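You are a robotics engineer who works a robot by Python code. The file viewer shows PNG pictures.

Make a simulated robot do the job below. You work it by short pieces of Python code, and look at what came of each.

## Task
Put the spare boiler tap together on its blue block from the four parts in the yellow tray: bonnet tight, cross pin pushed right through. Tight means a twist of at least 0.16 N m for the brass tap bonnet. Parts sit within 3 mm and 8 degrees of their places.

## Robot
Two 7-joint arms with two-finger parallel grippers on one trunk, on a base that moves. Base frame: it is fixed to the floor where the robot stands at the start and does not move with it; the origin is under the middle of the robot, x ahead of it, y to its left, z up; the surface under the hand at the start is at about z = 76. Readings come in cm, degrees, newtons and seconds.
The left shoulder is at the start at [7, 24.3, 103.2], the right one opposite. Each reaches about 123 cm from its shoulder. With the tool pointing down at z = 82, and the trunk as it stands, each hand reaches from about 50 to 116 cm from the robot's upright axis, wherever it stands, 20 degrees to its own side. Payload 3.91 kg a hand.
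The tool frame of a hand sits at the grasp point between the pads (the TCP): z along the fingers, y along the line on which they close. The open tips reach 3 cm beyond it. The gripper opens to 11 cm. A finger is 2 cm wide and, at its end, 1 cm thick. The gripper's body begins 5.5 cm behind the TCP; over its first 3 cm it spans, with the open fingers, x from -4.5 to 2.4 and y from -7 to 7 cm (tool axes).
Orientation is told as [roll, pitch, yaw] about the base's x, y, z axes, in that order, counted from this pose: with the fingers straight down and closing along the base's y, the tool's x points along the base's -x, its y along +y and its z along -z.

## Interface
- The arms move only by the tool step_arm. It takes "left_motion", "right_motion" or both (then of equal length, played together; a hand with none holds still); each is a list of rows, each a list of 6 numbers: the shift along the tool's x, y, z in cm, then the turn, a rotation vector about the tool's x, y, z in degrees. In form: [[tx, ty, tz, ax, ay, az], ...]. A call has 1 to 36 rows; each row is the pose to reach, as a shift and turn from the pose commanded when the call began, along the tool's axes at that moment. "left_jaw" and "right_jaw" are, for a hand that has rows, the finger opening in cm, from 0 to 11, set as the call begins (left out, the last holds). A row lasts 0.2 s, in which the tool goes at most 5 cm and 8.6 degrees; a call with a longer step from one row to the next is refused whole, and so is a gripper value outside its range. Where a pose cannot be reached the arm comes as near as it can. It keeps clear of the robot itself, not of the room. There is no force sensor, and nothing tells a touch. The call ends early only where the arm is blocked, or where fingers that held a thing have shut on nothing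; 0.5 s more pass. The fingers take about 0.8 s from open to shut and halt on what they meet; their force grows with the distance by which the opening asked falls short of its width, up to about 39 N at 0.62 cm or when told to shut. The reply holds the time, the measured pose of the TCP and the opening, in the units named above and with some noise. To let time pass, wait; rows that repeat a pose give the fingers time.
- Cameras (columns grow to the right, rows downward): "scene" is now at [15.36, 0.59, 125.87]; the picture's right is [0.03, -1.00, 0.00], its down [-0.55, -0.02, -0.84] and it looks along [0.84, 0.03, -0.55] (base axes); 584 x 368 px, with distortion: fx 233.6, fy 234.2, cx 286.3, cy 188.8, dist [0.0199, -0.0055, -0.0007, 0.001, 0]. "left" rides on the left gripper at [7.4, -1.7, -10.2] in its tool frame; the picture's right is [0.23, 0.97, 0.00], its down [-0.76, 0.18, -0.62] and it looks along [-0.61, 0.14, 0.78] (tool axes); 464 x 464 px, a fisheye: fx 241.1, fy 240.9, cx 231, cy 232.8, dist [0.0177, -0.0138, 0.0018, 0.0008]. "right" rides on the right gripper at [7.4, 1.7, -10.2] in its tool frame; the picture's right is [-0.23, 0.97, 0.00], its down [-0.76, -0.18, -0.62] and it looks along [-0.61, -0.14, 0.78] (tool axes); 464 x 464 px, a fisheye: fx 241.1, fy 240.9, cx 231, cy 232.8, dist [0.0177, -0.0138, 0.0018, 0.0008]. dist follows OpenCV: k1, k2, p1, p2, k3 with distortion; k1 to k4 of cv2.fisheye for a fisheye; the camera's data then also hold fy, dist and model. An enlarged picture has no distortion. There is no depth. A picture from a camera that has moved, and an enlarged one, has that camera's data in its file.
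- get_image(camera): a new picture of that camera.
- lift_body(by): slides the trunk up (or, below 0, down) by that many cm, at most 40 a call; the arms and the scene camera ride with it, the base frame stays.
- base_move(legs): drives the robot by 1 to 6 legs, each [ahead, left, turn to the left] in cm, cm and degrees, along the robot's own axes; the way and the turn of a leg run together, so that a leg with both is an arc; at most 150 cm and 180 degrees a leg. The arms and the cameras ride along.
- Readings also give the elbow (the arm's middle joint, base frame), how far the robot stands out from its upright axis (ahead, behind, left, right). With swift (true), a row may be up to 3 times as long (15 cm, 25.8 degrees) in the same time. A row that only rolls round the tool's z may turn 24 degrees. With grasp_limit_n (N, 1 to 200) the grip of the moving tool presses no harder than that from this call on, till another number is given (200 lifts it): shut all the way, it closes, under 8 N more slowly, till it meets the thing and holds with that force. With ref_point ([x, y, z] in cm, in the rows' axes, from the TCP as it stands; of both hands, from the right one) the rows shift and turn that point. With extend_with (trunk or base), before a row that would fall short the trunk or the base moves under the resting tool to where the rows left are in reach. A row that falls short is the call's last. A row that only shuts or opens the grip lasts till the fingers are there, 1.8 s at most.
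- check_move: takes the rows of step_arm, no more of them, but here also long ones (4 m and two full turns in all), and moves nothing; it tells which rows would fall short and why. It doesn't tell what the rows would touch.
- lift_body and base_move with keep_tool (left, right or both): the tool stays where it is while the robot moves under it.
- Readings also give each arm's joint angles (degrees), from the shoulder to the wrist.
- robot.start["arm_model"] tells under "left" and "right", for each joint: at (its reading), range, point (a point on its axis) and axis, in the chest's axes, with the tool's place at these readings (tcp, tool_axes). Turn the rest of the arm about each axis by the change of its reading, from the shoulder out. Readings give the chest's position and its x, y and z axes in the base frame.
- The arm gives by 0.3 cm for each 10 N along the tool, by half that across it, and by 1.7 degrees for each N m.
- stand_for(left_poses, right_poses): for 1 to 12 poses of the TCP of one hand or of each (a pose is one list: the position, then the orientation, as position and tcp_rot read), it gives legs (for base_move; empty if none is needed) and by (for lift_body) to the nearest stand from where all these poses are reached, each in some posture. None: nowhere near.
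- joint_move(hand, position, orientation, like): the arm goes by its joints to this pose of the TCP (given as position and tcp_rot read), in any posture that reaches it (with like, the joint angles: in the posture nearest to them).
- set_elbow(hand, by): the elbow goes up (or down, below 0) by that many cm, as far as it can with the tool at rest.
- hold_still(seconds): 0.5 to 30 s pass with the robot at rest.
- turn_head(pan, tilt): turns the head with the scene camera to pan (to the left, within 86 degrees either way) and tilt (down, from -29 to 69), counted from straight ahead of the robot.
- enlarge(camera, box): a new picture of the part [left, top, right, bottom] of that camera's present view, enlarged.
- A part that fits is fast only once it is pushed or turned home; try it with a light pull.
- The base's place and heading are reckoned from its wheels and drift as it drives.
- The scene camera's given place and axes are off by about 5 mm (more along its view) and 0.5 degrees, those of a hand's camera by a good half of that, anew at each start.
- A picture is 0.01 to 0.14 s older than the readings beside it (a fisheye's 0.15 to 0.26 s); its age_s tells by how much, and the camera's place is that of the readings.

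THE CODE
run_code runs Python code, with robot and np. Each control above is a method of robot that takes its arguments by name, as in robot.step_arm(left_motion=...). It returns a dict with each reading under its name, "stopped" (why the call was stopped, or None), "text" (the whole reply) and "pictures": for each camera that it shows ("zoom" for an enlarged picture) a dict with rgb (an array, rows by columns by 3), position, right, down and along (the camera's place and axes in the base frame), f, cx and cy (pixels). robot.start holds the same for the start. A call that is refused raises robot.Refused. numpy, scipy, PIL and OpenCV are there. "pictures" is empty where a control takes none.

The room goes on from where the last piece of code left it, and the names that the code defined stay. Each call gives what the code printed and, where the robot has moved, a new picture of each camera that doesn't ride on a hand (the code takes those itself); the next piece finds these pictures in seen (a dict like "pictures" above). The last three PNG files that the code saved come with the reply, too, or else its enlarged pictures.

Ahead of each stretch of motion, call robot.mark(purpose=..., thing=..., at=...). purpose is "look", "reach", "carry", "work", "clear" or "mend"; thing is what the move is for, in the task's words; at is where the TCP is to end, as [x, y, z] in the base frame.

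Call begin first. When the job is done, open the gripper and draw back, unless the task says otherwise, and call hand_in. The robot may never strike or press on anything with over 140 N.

Request:
begin()

```text
The code runs in /workdir/runs/start0.
time_s: 0.0
left_position: [66.54, 46.56, 111.5]
left_tcp_rot: [0.0, 0.1, -0.1]
left_width: 10.98
left_joint angles: [101.4, 68.3, -72.3, 106.3, 102.6, -115.4, 41.4]
left_elbow: [29.68, 73.23, 108.9]
right_position: [72.99, -11.62, 109.7]
right_tcp_rot: [-0.1, 0.2, 0.0]
right_width: 10.98
right_joint angles: [94.8, 35.7, -67.2, 102.3, -80.4, 113.8, -110.6]
right_elbow: [52.68, -52.82, 108.55]
trunk travel left (down, up): [-47.7, 46.3]
robot x, y, heading: [0.09, 0.04, -0.0]
stands out: [79.0, 27.0, 82.3, 62.1]
chest position: [1.0, 0.25, 103.15]
chest axes: [[1.0, 0.0, -0.0091], [0.0, 1.0, -0.0022], [0.0091, 0.0022, 1.0]]
head pan, tilt: [2.0, 32.8]
at 0 s; pictures: scene
```

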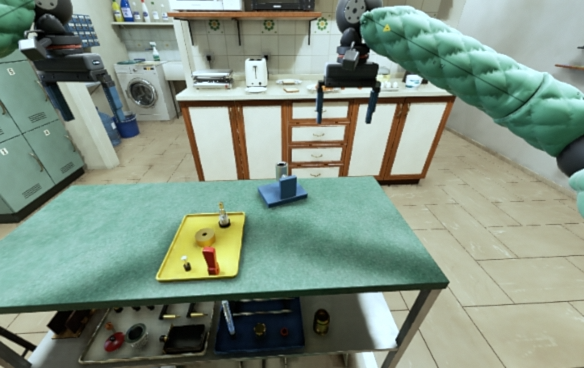

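```python
print(robot.start.keys())
print(robot.start['arm_model'])
from PIL import Image
r=robot.enlarge(camera='scene',box=[150,190,260,290])
z=r['pictures']['zoom']; print({k:v for k,v in z.items() if k!='rgb'}, z['rgb'].shape)
Image.fromarray(z['rgb']).save('a.png')
r=robot.enlarge(camera='scene',box=[250,150,316,216])
z2=r['pictures']['zoom']
Image.fromarray(z2['rgb']).save('b.png')
print(r['text'])
```

```text
dict_keys(['stopped', 'text', 'time_s', 'left_position', 'left_tcp_rot', 'left_width', 'left_joint angles', 'left_elbow', 'right_position', 'right_tcp_rot', 'right_width', 'right_joint angles', 'right_elbow', 'trunk travel left (down, up)', 'robot x, y, heading', 'stands out', 'chest position', 'chest axes', 'head pan, tilt', 'pictures', 'arm_model'])
{'left': {'at': [101.43, 68.3, -72.33, 106.25, 102.59, -115.4, 41.44], 'range': [[-66.0, 170.0], [-23.0, 147.0], [-147.0, 147.0], [2.0, 144.0], [-164.0, 164.0], [-115.0, 115.0], [-172.0, 172.0]], 'point': [[6.06, 15.36, 0.16], [6.06, 24.03, 0.18], [11.93, 39.1, 1.46], [28.6, 72.95, 6.22], [41.43, 66.32, 14.0], [64.16, 45.98, 28.88], [64.26, 46.0, 23.38]], 'axis': [[0.0, -1.0, -0.0022], [-0.2072, -0.0021, 0.9783], [-0.3618, -0.9289, -0.0786], [0.4733, -0.1103, -0.874], [-0.6699, 0.5993, -0.4384], [-0.6615, -0.7498, -0.0142], [-0.0173, -0.0037, 0.9998]], 'slides': [False, False, False, False, False, False, False], 'tcp': [64.49, 46.05, 9.88], 'tool_axes': [[-0.9999, -0.0003, -0.0173], [-0.0004, 1.0, 0.0037], [0.0173, 0.0037, -0.9998]]}, 'right': {'at': [94.84, 35.69, -67.17, 102.31, -80.44, 113.83, -110.63], 'range': [[-66.0, 170.0], [-23.0, 147.0], [-147.0, 147.0], [2.0, 144.0], [-164.0, 164.0], [-115.0, 115.0], [-172.0, 172.0]], 'point': [[6.06, -15.81, 0.1], [6.06, -24.47, 0.08], [19.18, -33.94, 1.29], [51.64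, -53.26, 5.74], [60.0, -41.13, 12.94], [70.7, -12.11, 26.93], [70.8, -12.09, 21.43]], 'axis': [[0.0, -1.0, -0.0022], [0.0934, 0.0022, -0.9956], [0.8086, -0.5836, 0.0746], [-0.3114, -0.317, 0.8958], [0.3152, 0.8549, 0.4121], [-0.9357, 0.3523, -0.0152], [0.0174, 0.003, -0.9998]], 'slides': [False, False, False, False, False, False, False], 'tcp': [71.03, -12.05, 7.93], 'tool_axes': [[-0.9998, 0.0, -0.0174], [-0.0001, 1.0, 0.003], [0.0174, 0.003, -0.9998]]}}
{'position': array([ 15.36,   0.59, 125.87]), 'right': array([ 0.0344, -0.9994,  0.0019]), 'down': array([-0.5488, -0.0204, -0.8357]), 'along': array([ 0.8352,  0.0277, -0.5492]), 'f': 874.2, 'cx': 595.0, 'cy': -4.6, 'age_s': 0.045} (372, 584, 3)
5.66 times; it has an f, cx and cy of its own
at 0 s; pictures: a.png, b.png
```

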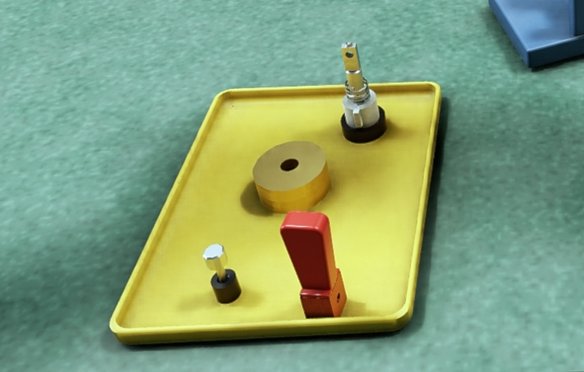

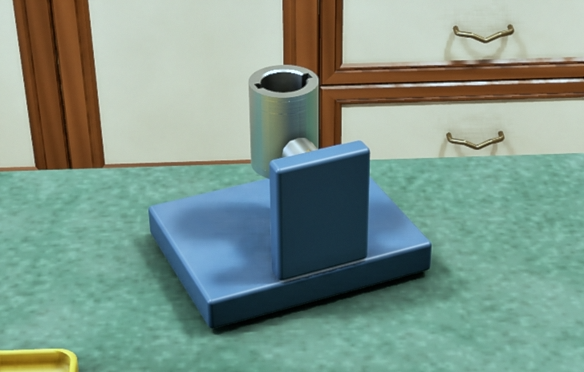

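```python
import cv2
def zoom(cam,box,name=None,up=2):
    r=robot.enlarge(camera=cam,box=[int(round(b)) for b in box]); z=r['pictures']['zoom']
    if name:
        im=cv2.resize(z['rgb'],None,fx=up,fy=up,interpolation=cv2.INTER_CUBIC)
        Image.fromarray(im).save(name)
    return z
S={}
S['stem']=zoom('scene',[199,198,249,232],'a.png')
S['lev']=zoom('scene',[176,242,232,280],'b.png')
S['body']=zoom('scene',[262,156,302,186],'c.png')
for k,z in S.items(): print(k,{k:v for k,v in z.items() if k!='rgb'})
```

```text
stem {'position': array([ 15.36,   0.59, 125.87]), 'right': array([ 0.0344, -0.9994,  0.0019]), 'down': array([-0.5488, -0.0204, -0.8357]), 'along': array([ 0.8352,  0.0277, -0.5492]), 'f': 2564.8, 'cx': 975.1, 'cy': -100.6, 'age_s': 0.045}
lev {'position': array([ 15.36,   0.59, 125.87]), 'right': array([ 0.0344, -0.9994,  0.0019]), 'down': array([-0.5488, -0.0204, -0.8357]), 'along': array([ 0.8352,  0.0277, -0.5492]), 'f': 2298.0, 'cx': 1099.6, 'cy': -520.9, 'age_s': 0.045}
body {'position': array([ 15.36,   0.59, 125.87]), 'right': array([ 0.0344, -0.9994,  0.0019]), 'down': array([-0.5488, -0.0204, -0.8357]), 'along': array([ 0.8352,  0.0277, -0.5492]), 'f': 2909.5, 'cx': 346.0, 'cy': 407.2, 'age_s': 0.045}
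at 0 s; pictures: a.png, b.png, c.png
```

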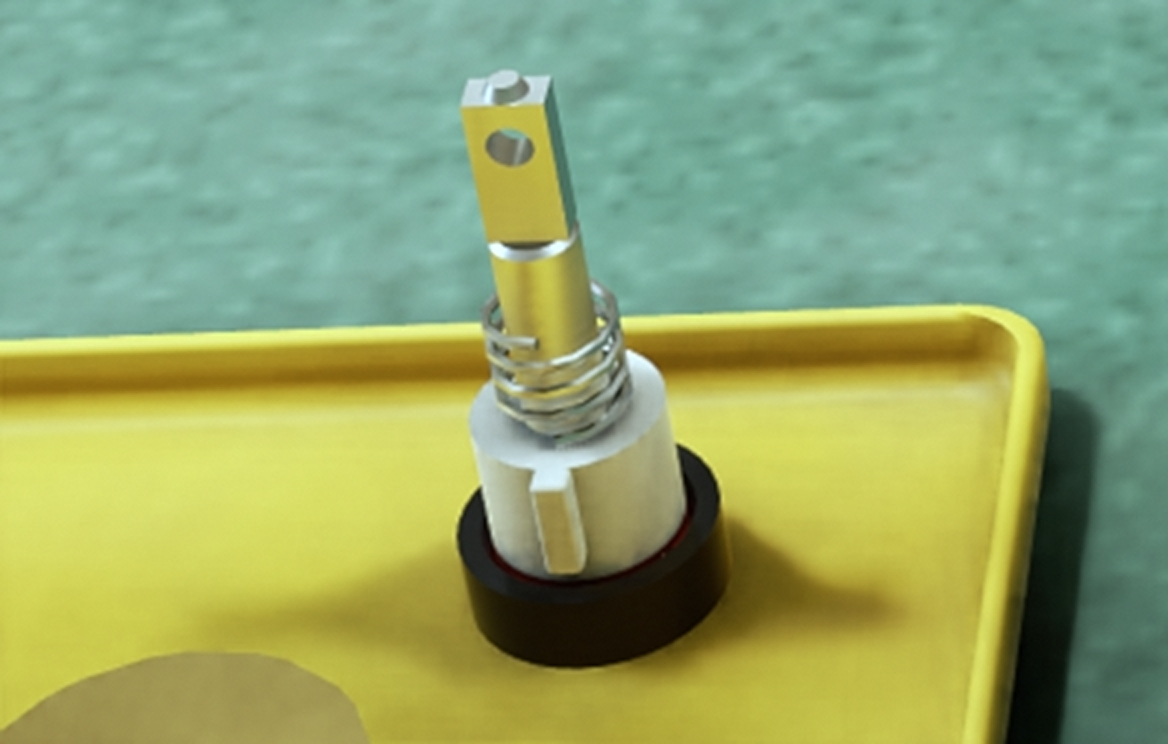

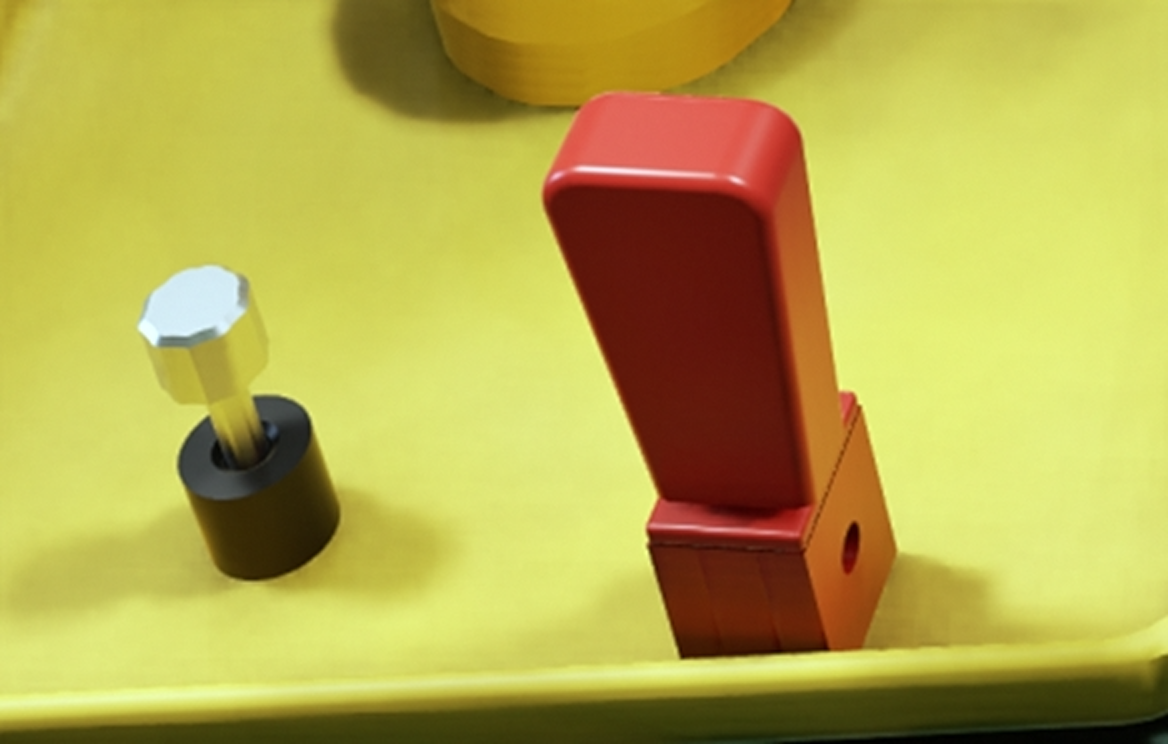

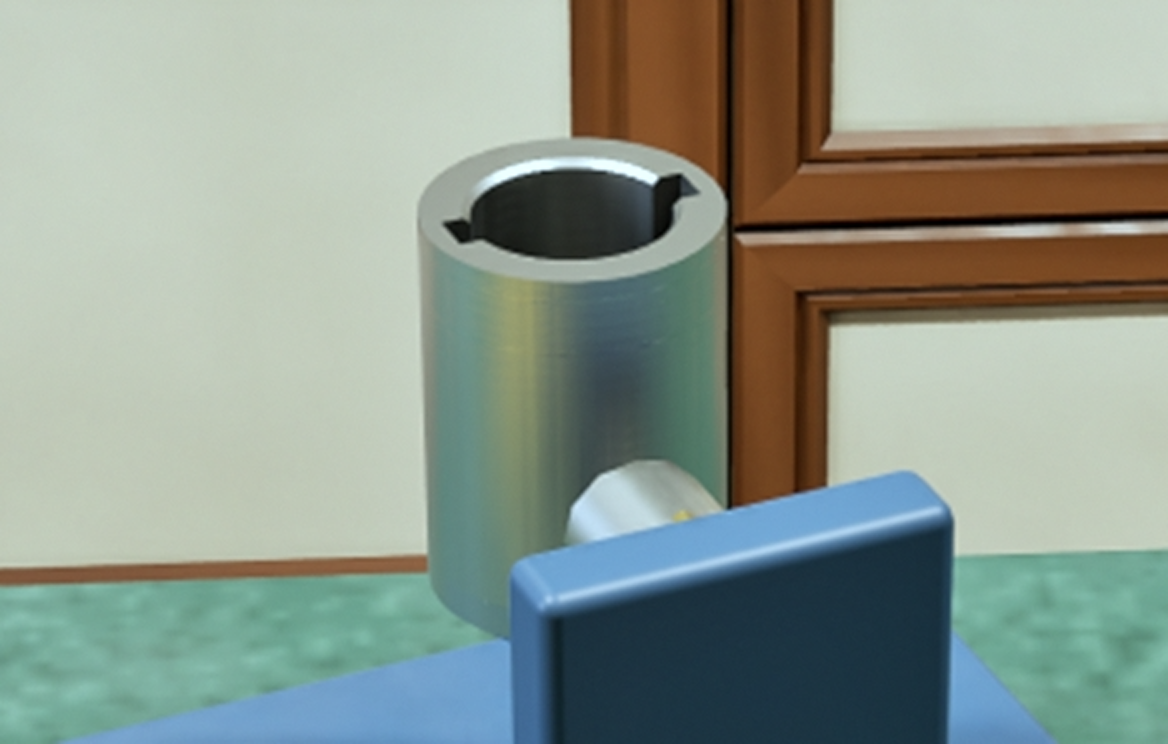

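```python
S['bon']=zoom('scene',[180,220,230,254],'a.png')
L0=robot.get_image(camera='left')['pictures']['left']
R0=robot.get_image(camera='right')['pictures']['right']
print({k:v for k,v in L0.items() if k!='rgb'})
print({k:v for k,v in R0.items() if k!='rgb'})
def save(z,name,up=2):
    Image.fromarray(cv2.resize(z['rgb'],None,fx=up,fy=up,interpolation=cv2.INTER_CUBIC)).save(name)
save(L0,'b.png');save(R0,'c.png')
```

```text
{'position': array([ 59.13,  44.8 , 121.95]), 'right': array([-2.261e-01,  9.741e-01, -8.000e-04]), 'down': array([0.7619, 0.1774, 0.6229]), 'along': array([ 0.6068,  0.1402, -0.7823]), 'f': 241.1, 'cx': 231.0, 'cy': 232.8, 'fy': 240.9, 'dist': array([ 0.0177, -0.0138,  0.0018,  0.0008]), 'model': 'fisheye', 'age_s': 0.245}
{'position': array([ 65.62,  -9.92, 119.9 ]), 'right': array([ 0.2266,  0.974 , -0.0031]), 'down': array([ 0.7626, -0.1754,  0.6226]), 'along': array([ 0.6059, -0.1434, -0.7825]), 'f': 241.1, 'cx': 231.0, 'cy': 232.8, 'fy': 240.9, 'dist': array([ 0.0177, -0.0138,  0.0018,  0.0008]), 'model': 'fisheye', 'age_s': 0.194}
at 0 s; pictures: a.png, b.png, c.png
```

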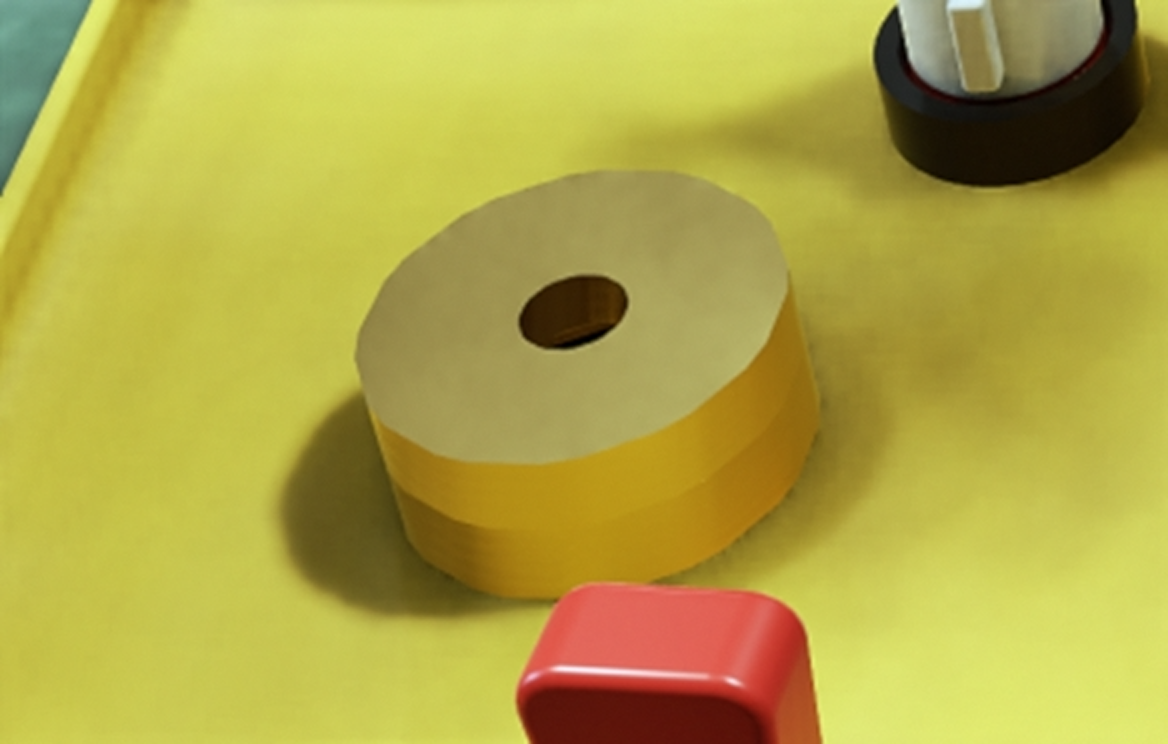

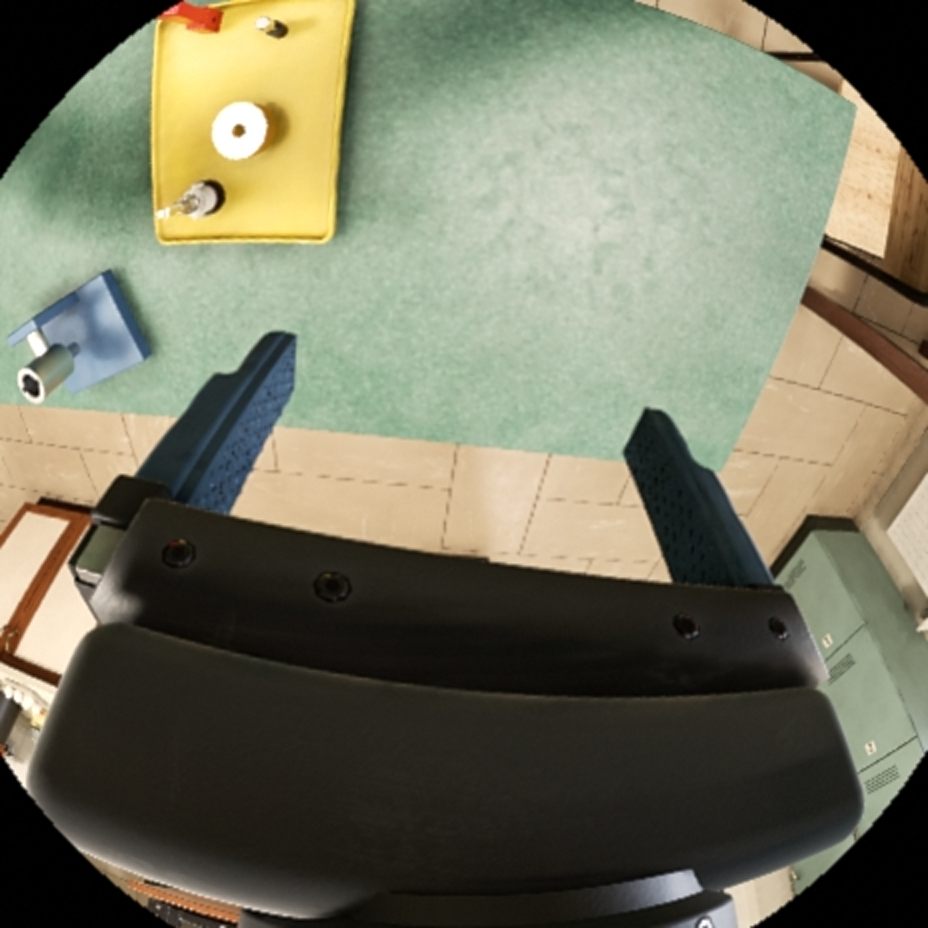

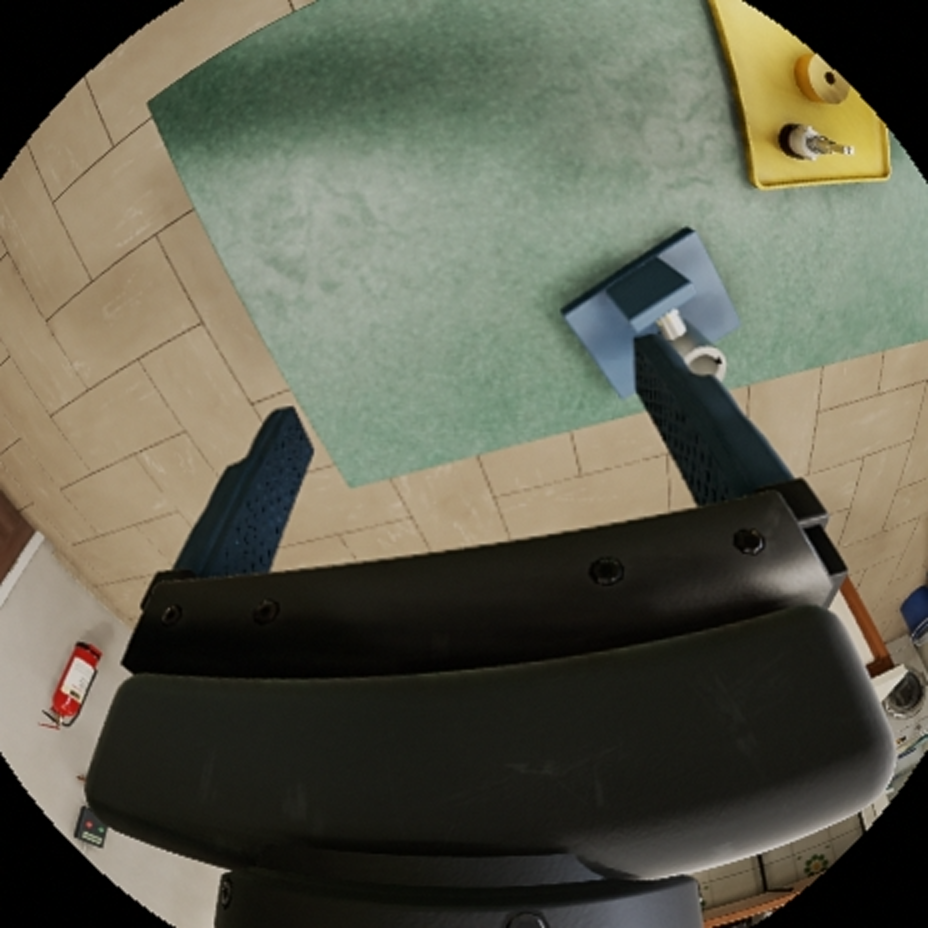

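```python
ZL={};ZR={}
ZL['stem']=zoom('left',[72,78,118,124],'a.png')
ZL['lev']=zoom('left',[76,0,150,40],'b.png')
ZL['body']=zoom('left',[0,155,55,210],'c.png')
for k,z in ZL.items(): print(k,{k:v for k,v in z.items() if k!='rgb'},z['rgb'].shape)
```

```text
stem {'position': array([ 59.13,  44.8 , 121.95]), 'right': array([-2.261e-01,  9.741e-01, -8.000e-04]), 'down': array([0.7619, 0.1774, 0.6229]), 'along': array([ 0.6068,  0.1402, -0.7823]), 'f': 1203.7, 'cx': 1119.5, 'cy': 1093.3, 'age_s': 0.245} (464, 464, 3)
lev {'position': array([ 59.13,  44.8 , 121.95]), 'right': array([-2.261e-01,  9.741e-01, -8.000e-04]), 'down': array([0.7619, 0.1774, 0.6229]), 'along': array([ 0.6068,  0.1402, -0.7823]), 'f': 274.2, 'cx': 587.7, 'cy': 587.7, 'age_s': 0.245} (464, 464, 3)
body {'position': array([ 59.13,  44.8 , 121.95]), 'right': array([-2.261e-01,  9.741e-01, -8.000e-04]), 'down': array([0.7619, 0.1774, 0.6229]), 'along': array([ 0.6068,  0.1402, -0.7823]), 'f': 773.4, 'cx': 1152.5, 'cy': 470.6, 'age_s': 0.245} (464, 464, 3)
at 0 s; pictures: a.png, b.png, c.png
```

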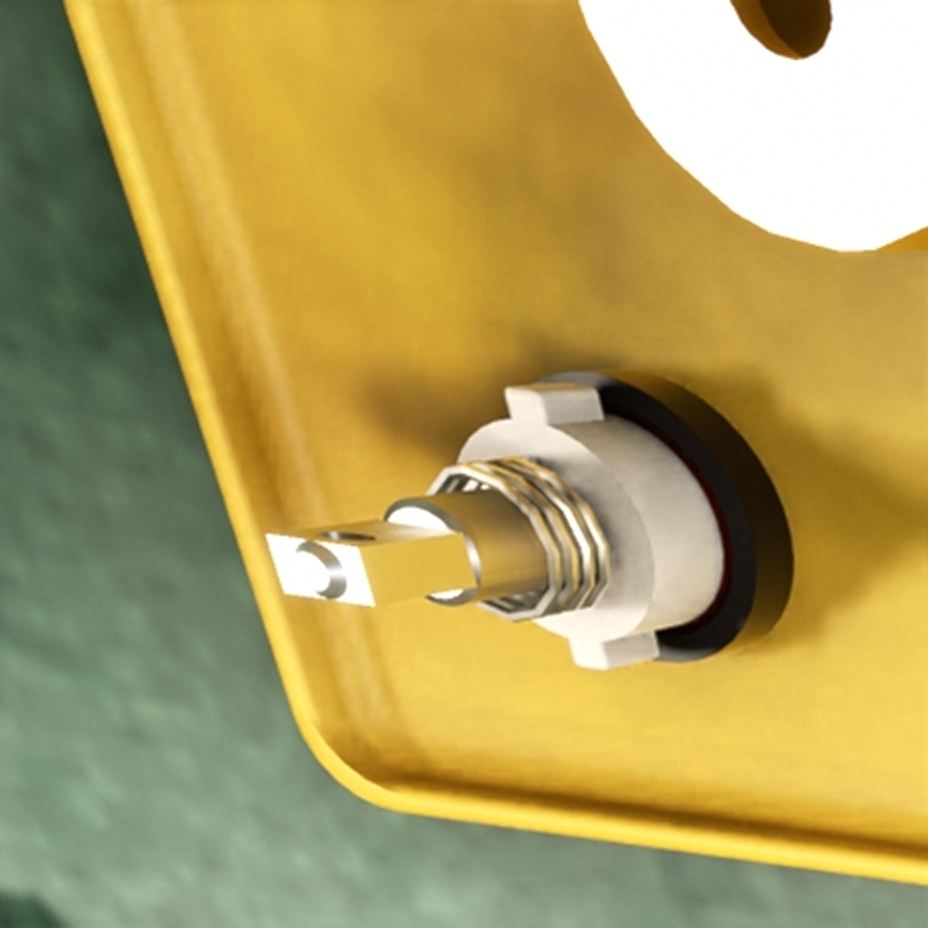

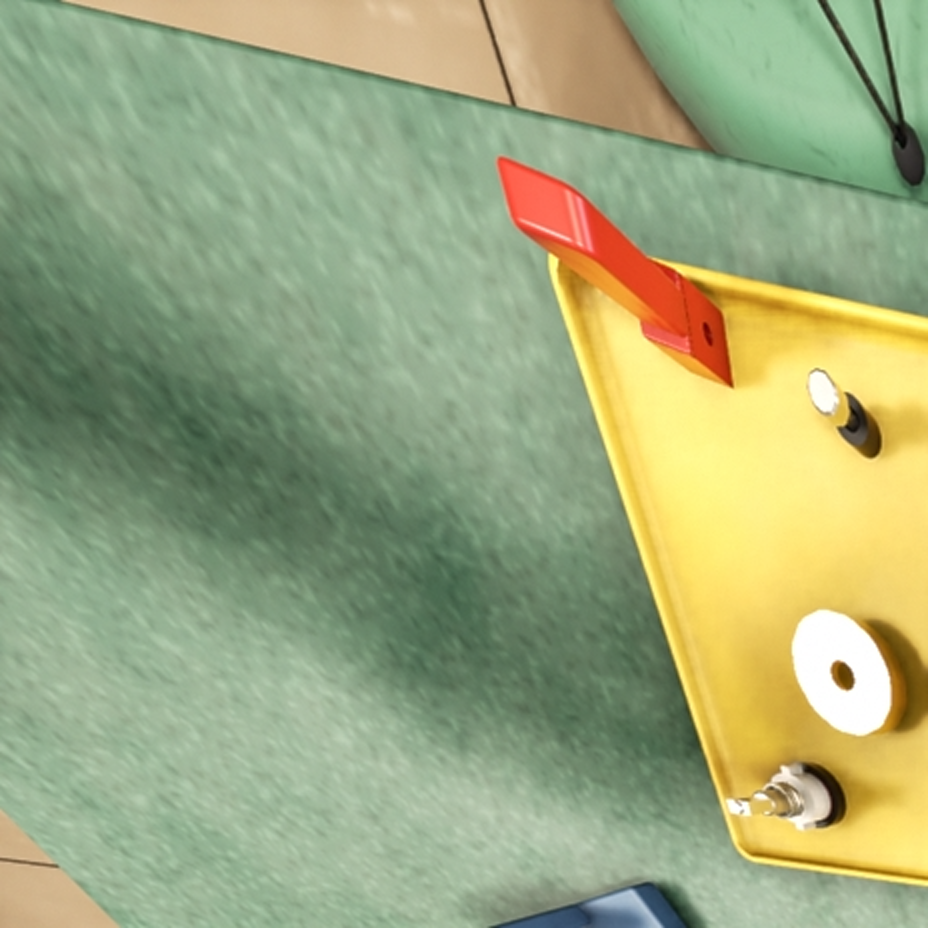

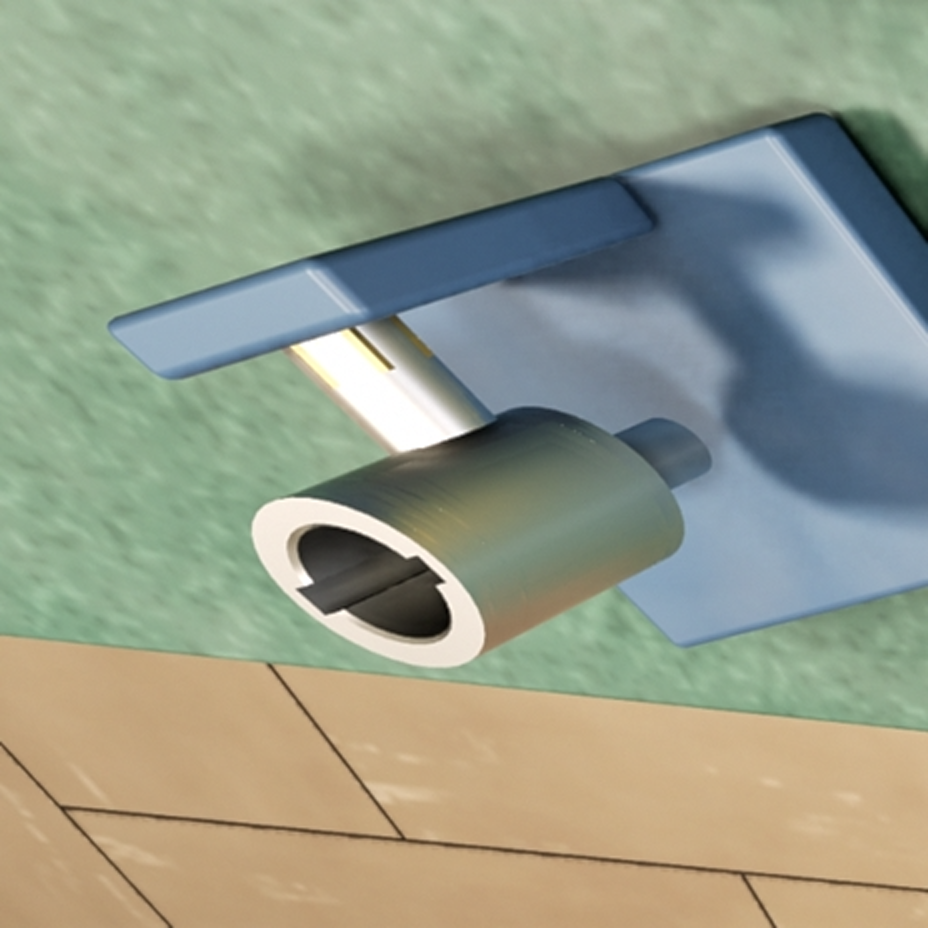

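```python
ZR['stem']=zoom('right',[385,48,431,94],'a.png')
ZR['bon']=zoom('right',[389,17,433,61],'b.png')
ZR['body']=zoom('right',[320,145,375,200],'c.png')
for k,z in ZR.items(): print(k,{k:v for k,v in z.items() if k!='rgb'},z['rgb'].shape)
```

```text
stem {'position': array([ 65.62,  -9.92, 119.9 ]), 'right': array([ 0.2266,  0.974 , -0.0031]), 'down': array([ 0.7626, -0.1754,  0.6226]), 'along': array([ 0.6059, -0.1434, -0.7825]), 'f': 337.4, 'cx': -259.8, 'cy': 723.4, 'age_s': 0.194} (464, 464, 3)
bon {'position': array([ 65.62,  -9.92, 119.9 ]), 'right': array([ 0.2266,  0.974 , -0.0031]), 'down': array([ 0.7626, -0.1754,  0.6226]), 'along': array([ 0.6059, -0.1434, -0.7825]), 'f': 395.4, 'cx': -384.1, 'cy': 847.7, 'age_s': 0.194} (464, 464, 3)
body {'position': array([ 65.62,  -9.92, 119.9 ]), 'right': array([ 0.2266,  0.974 , -0.0031]), 'down': array([ 0.7626, -0.1754,  0.6226]), 'along': array([ 0.6059, -0.1434, -0.7825]), 'f': 1428.2, 'cx': -554.6, 'cy': 644.5, 'age_s': 0.194} (464, 464, 3)
at 0 s; pictures: a.png, b.png, c.png
```

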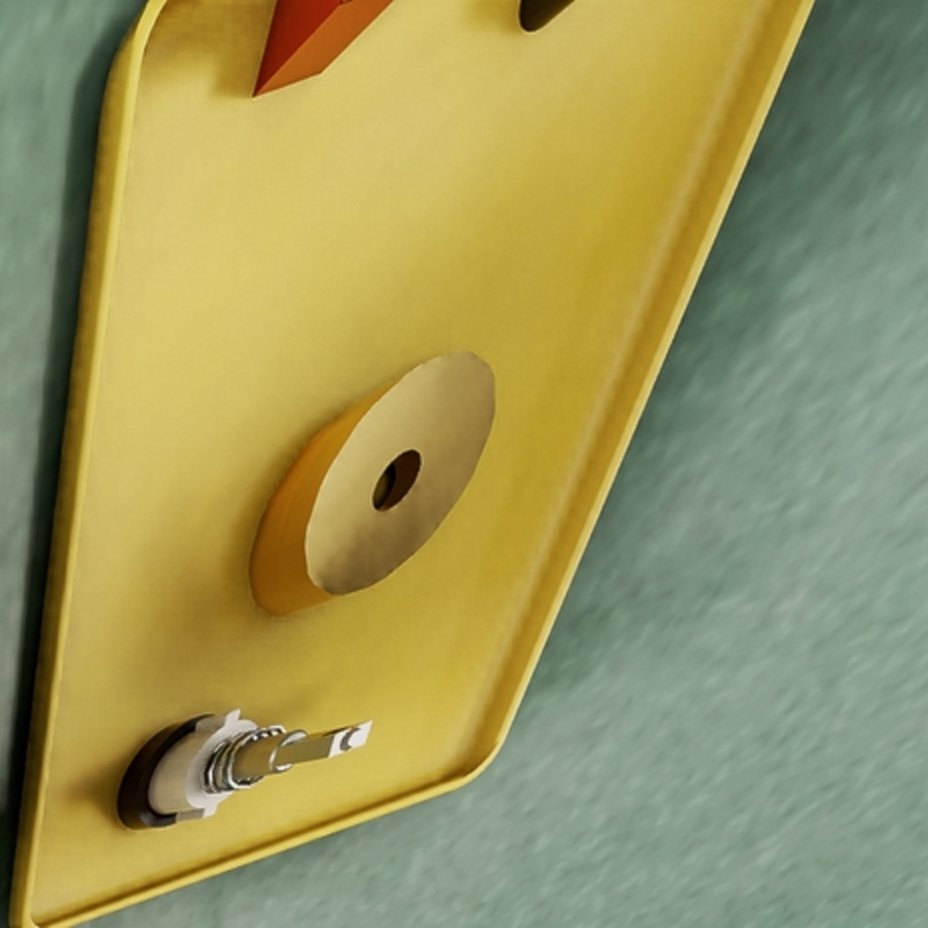

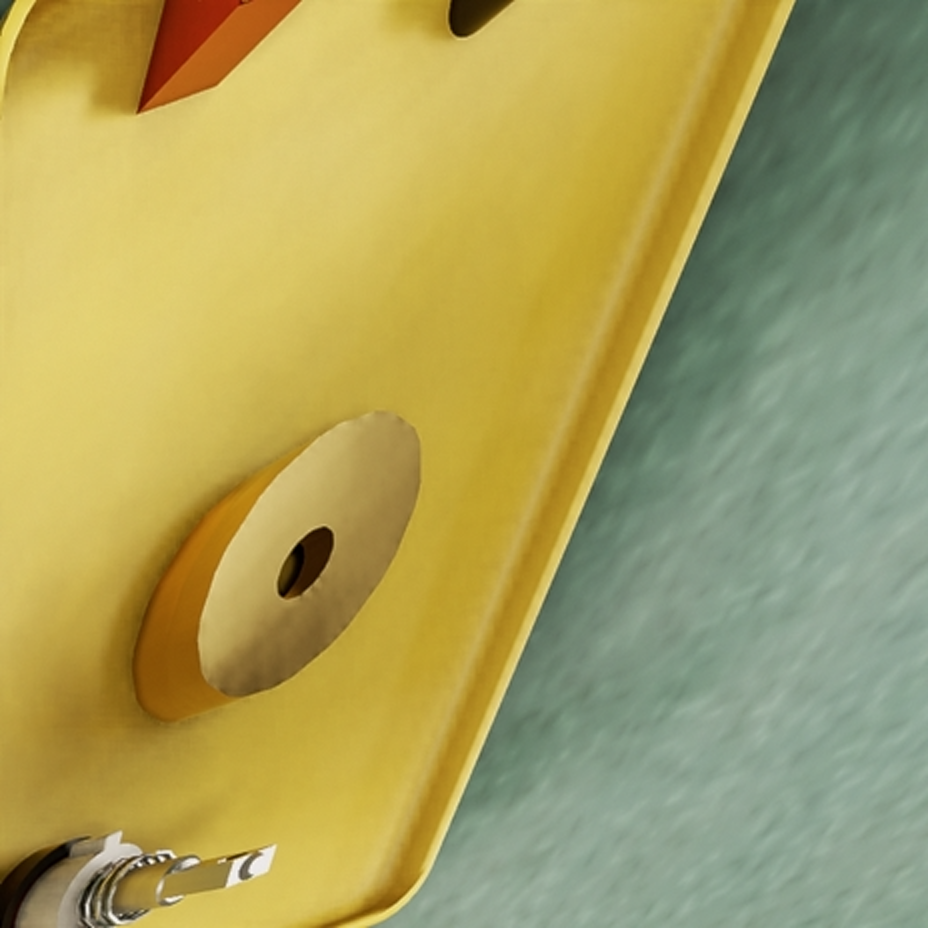

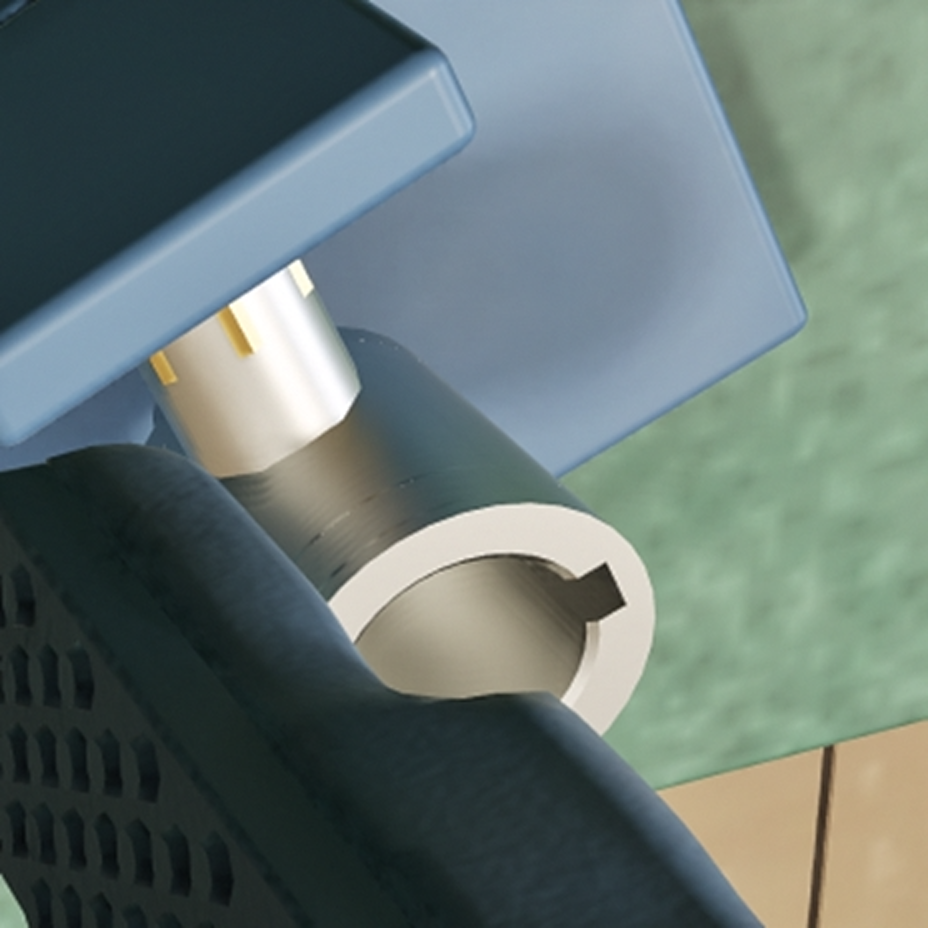

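```python
from scipy.spatial.transform import Rotation as Rot
from scipy.optimize import least_squares
np.set_printoptions(precision=3,suppress=True,linewidth=150)
def ray(z,u,v,up=2):
    u=(u+.5)/up-.5; v=(v+.5)/up-.5
    if z.get('model')=='fisheye':
        K=np.array([[z['f'],0,z['cx']],[0,z['fy'],z['cy']],[0,0,1.]])
        x,y=cv2.fisheye.undistortPoints(np.array([[[u,v]]],float),K,np.array(z['dist'],float)).ravel()
    elif 'dist' in z and z['dist'] is not None:
        K=np.array([[z['f'],0,z['cx']],[0,z['fy'],z['cy']],[0,0,1.]])
        x,y=cv2.undistortPoints(np.array([[[u,v]]],float),K,np.array(z['dist'],float)).ravel()
    else:
        x=(u-z['cx'])/z['f']; y=(v-z['cy'])/z['f']
    d=x*np.array(z['right'])+y*np.array(z['down'])+np.array(z['along'])
    return np.array(z['position'],float), d/np.linalg.norm(d)
def proj(z,P,up=2):
    P=np.atleast_2d(P)-z['position']
    c=np.stack([P@z['right'],P@z['down'],P@z['along']],1)
    if z.get('model')=='fisheye':
        r=np.hypot(c[:,0],c[:,1]); th=np.arctan2(r,c[:,2]); k=z['dist']
        td=th*(1+k[0]*th**2+k[1]*th**4+k[2]*th**6+k[3]*th**8)
        uv=np.stack([z['f']*td*c[:,0]/r+z['cx'],z['fy']*td*c[:,1]/r+z['cy']],1)
    else:
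        uv=np.stack([z['f']*c[:,0]/c[:,2]+z['cx'],z['f']*c[:,1]/c[:,2]+z['cy']],1)
    return (uv+.5)*up-.5
def tri(*rs):
    A=np.zeros((3,3));b=np.zeros(3)
    for o,d in rs:
        M=np.eye(3)-np.outer(d,d);A+=M;b+=M@o
    p=np.linalg.solve(A,b)
    return p,[round(float(np.linalg.norm(np.cross(p-o,d))),3) for o,d in rs]
def onz(r,z): o,d=r; return o+d*(z-o[2])/d[2]
print('stem tip',tri(ray(S['stem'],505,78),ray(ZL['stem'],312,571),ray(ZR['stem'],357,737)))
print('bonnet top',tri(ray(S['bon'],574,312),ray(ZL['lev'],842,675),ray(ZR['bon'],305,563)))
print('body top',tri(ray(S['body'],572,208),ray(ZL['body'],371,583)))
print('body slot corner',tri(ray(S['body'],442,222),ray(ZL['body'],444,580),ray(ZR['body'],626,603)))
print('body slot corner',tri(ray(S['body'],461,243),ray(ZL['body'],418,555),ray(ZR['body'],608,563)))
print('pin top',tri(ray(S['lev'],194,302),ray(ZL['lev'],823,392)))
print('lever corner',tri(ray(S['lev'],898,552),ray(ZR['bon'],137,113)))
print('lever top',tri(ray(S['lev'],675,135),ray(ZL['lev'],543,203)))
```

```text
stem tip (array([67.958, 21.328, 85.731]), [0.671, 0.635, 0.227])
bonnet top (array([61.227, 24.919, 79.424]), [0.682, 0.734, 0.294])
body top (array([84.751,  4.732, 89.384]), [0.51, 0.51])
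body slot corner (array([84.212,  6.347, 89.298]), [0.587, 0.441, 0.244])
body slot corner (array([83.647,  6.068, 89.291]), [0.583, 0.443, 0.235])
pin top (array([51.474, 26.457, 81.71 ]), [0.682, 0.682])
lever corner (array([51.839, 17.884, 77.508]), [0.197, 0.197])
lever top (array([50.343, 19.444, 86.026]), [0.711, 0.711])
at 0 s; pictures: none, as the robot has not moved
```

```python
ZL['f1']=zoom('left',[75,158,175,258],'a.png')
ZL['f2']=zoom('left',[295,198,395,298],'b.png')
S['lh']=zoom('scene',[10,30,150,130],'c.png')
print({k:v for k,v in ZL['f1'].items() if k!='rgb'})
```

```text
{'position': array([ 59.13,  44.8 , 121.95]), 'right': array([-0.226,  0.974, -0.001]), 'down': array([0.762, 0.177, 0.623]), 'along': array([ 0.607,  0.14 , -0.782]), 'f': 853.5, 'cx': 666.0, 'cy': 339.8, 'age_s': 0.245}
at 0 s; pictures: a.png, b.png, c.png
```

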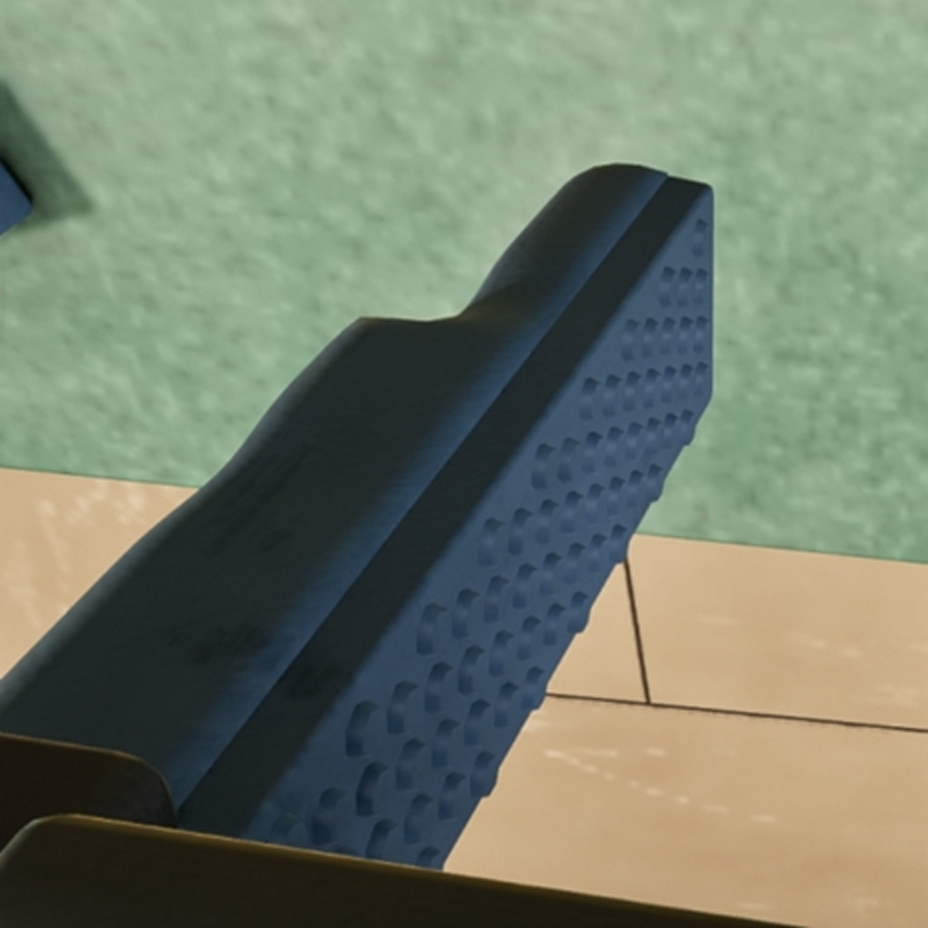

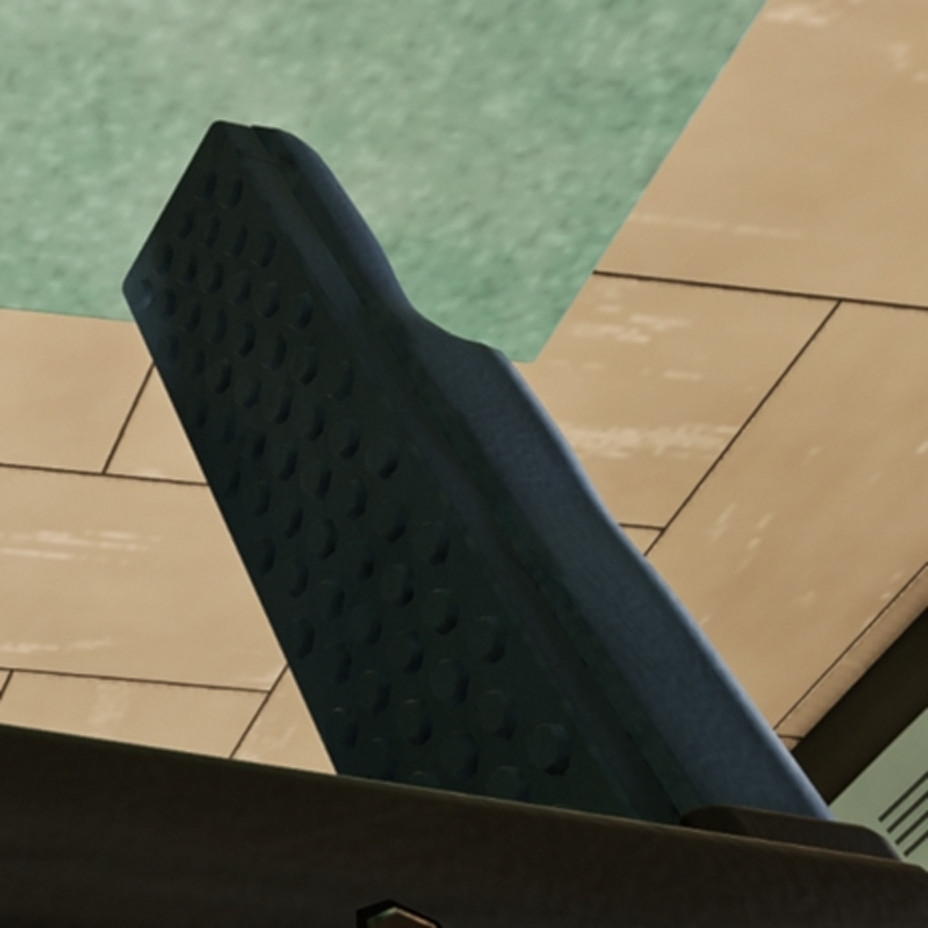

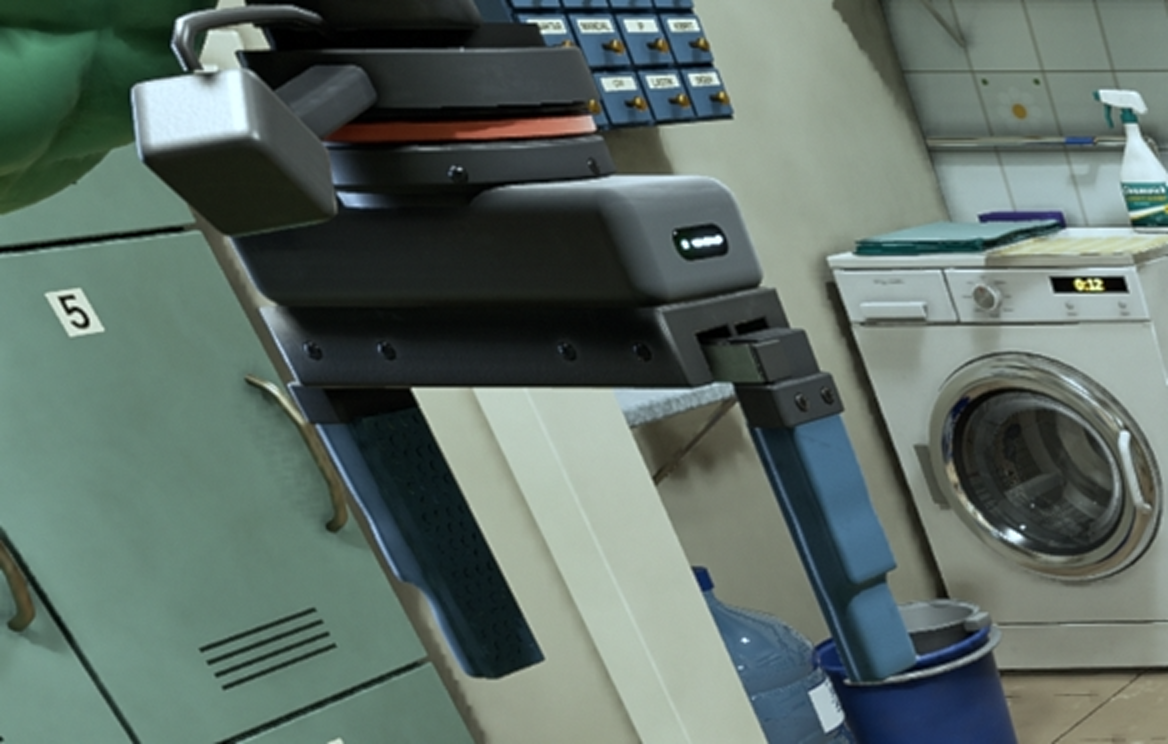

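```python
R0m=np.diag([-1.,1,-1])
def Rtool(rpy): return Rot.from_euler('xyz',rpy,degrees=True).as_matrix()@R0m
def rpy_of(R): return Rot.from_matrix(R@R0m.T).as_euler('xyz',degrees=True)
st=robot.start
def camR(z): return np.stack([z['right'],z['down'],z['along']],1)
for h,z in (('left',L0),('right',R0)):
    Rt=Rtool(st[h+'_tcp_rot']);pt=np.array(st[h+'_position'])
    print(h,st[h+'_tcp_rot'],Rt.T@(z['position']-pt)); print(Rt.T@camR(z))
Rt=Rtool(st['left_tcp_rot']);pt=np.array(st['left_position'])
def toolray(r,Rt,pt): return Rt.T@(r[0]-pt),Rt.T@r[1]
def ony(r,y): o,d=r; return o+d*(y-o[1])/d[1]
for z,uv,y in ((ZL['f1'],(713,185),-5.49),(ZL['f1'],(713,393),-5.49),(ZL['f2'],(215,119),5.49),(ZL['f2'],(121,289),5.49)):
    r=toolray(ray(z,*uv),Rt,pt); print(ony(r,y),onz(r,3))
r=robot.get_image(camera='left'); print(r.keys()); print(r['text']); print({k:v for k,v in r['pictures']['left'].items() if k!='rgb'})
ZR['f1']=zoom('right',[68,198,168,298],'a.png')
ZR['f2']=zoom('right',[290,158,390,258],'b.png')
S['rh']=zoom('scene',[295,60,405,130],'c.png')
```

```text
left [0.0, 0.1, -0.1] [  7.425  -1.773 -10.437]
[[ 0.228 -0.761 -0.608]
 [ 0.974  0.179  0.141]
 [ 0.001 -0.624  0.781]]
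right [-0.1, 0.2, 0.0] [  7.406   1.682 -10.177]
[[-0.227 -0.76  -0.609]
 [ 0.974 -0.176 -0.142]
 [ 0.001 -0.625  0.781]]
[ 0.806 -5.49   3.108] [ 0.859 -5.46   3.   ]
[-1.211 -5.49   3.159] [-1.11  -5.447  3.   ]
[1.435 5.49  1.875] [0.888 6.153 3.   ]
[-0.42   5.49   1.852] [-1.154  6.169  3.   ]
dict_keys(['stopped', 'text', 'taken', 'pictures'])
taken
{'position': array([ 59.13,  44.8 , 121.95]), 'right': array([-0.226,  0.974, -0.001]), 'down': array([0.762, 0.177, 0.623]), 'along': array([ 0.607,  0.14 , -0.782]), 'f': 241.1, 'cx': 231.0, 'cy': 232.8, 'fy': 240.9, 'dist': array([ 0.018, -0.014,  0.002,  0.001]), 'model': 'fisheye', 'age_s': 0.245}
at 0 s; pictures: a.png, b.png, c.png
```

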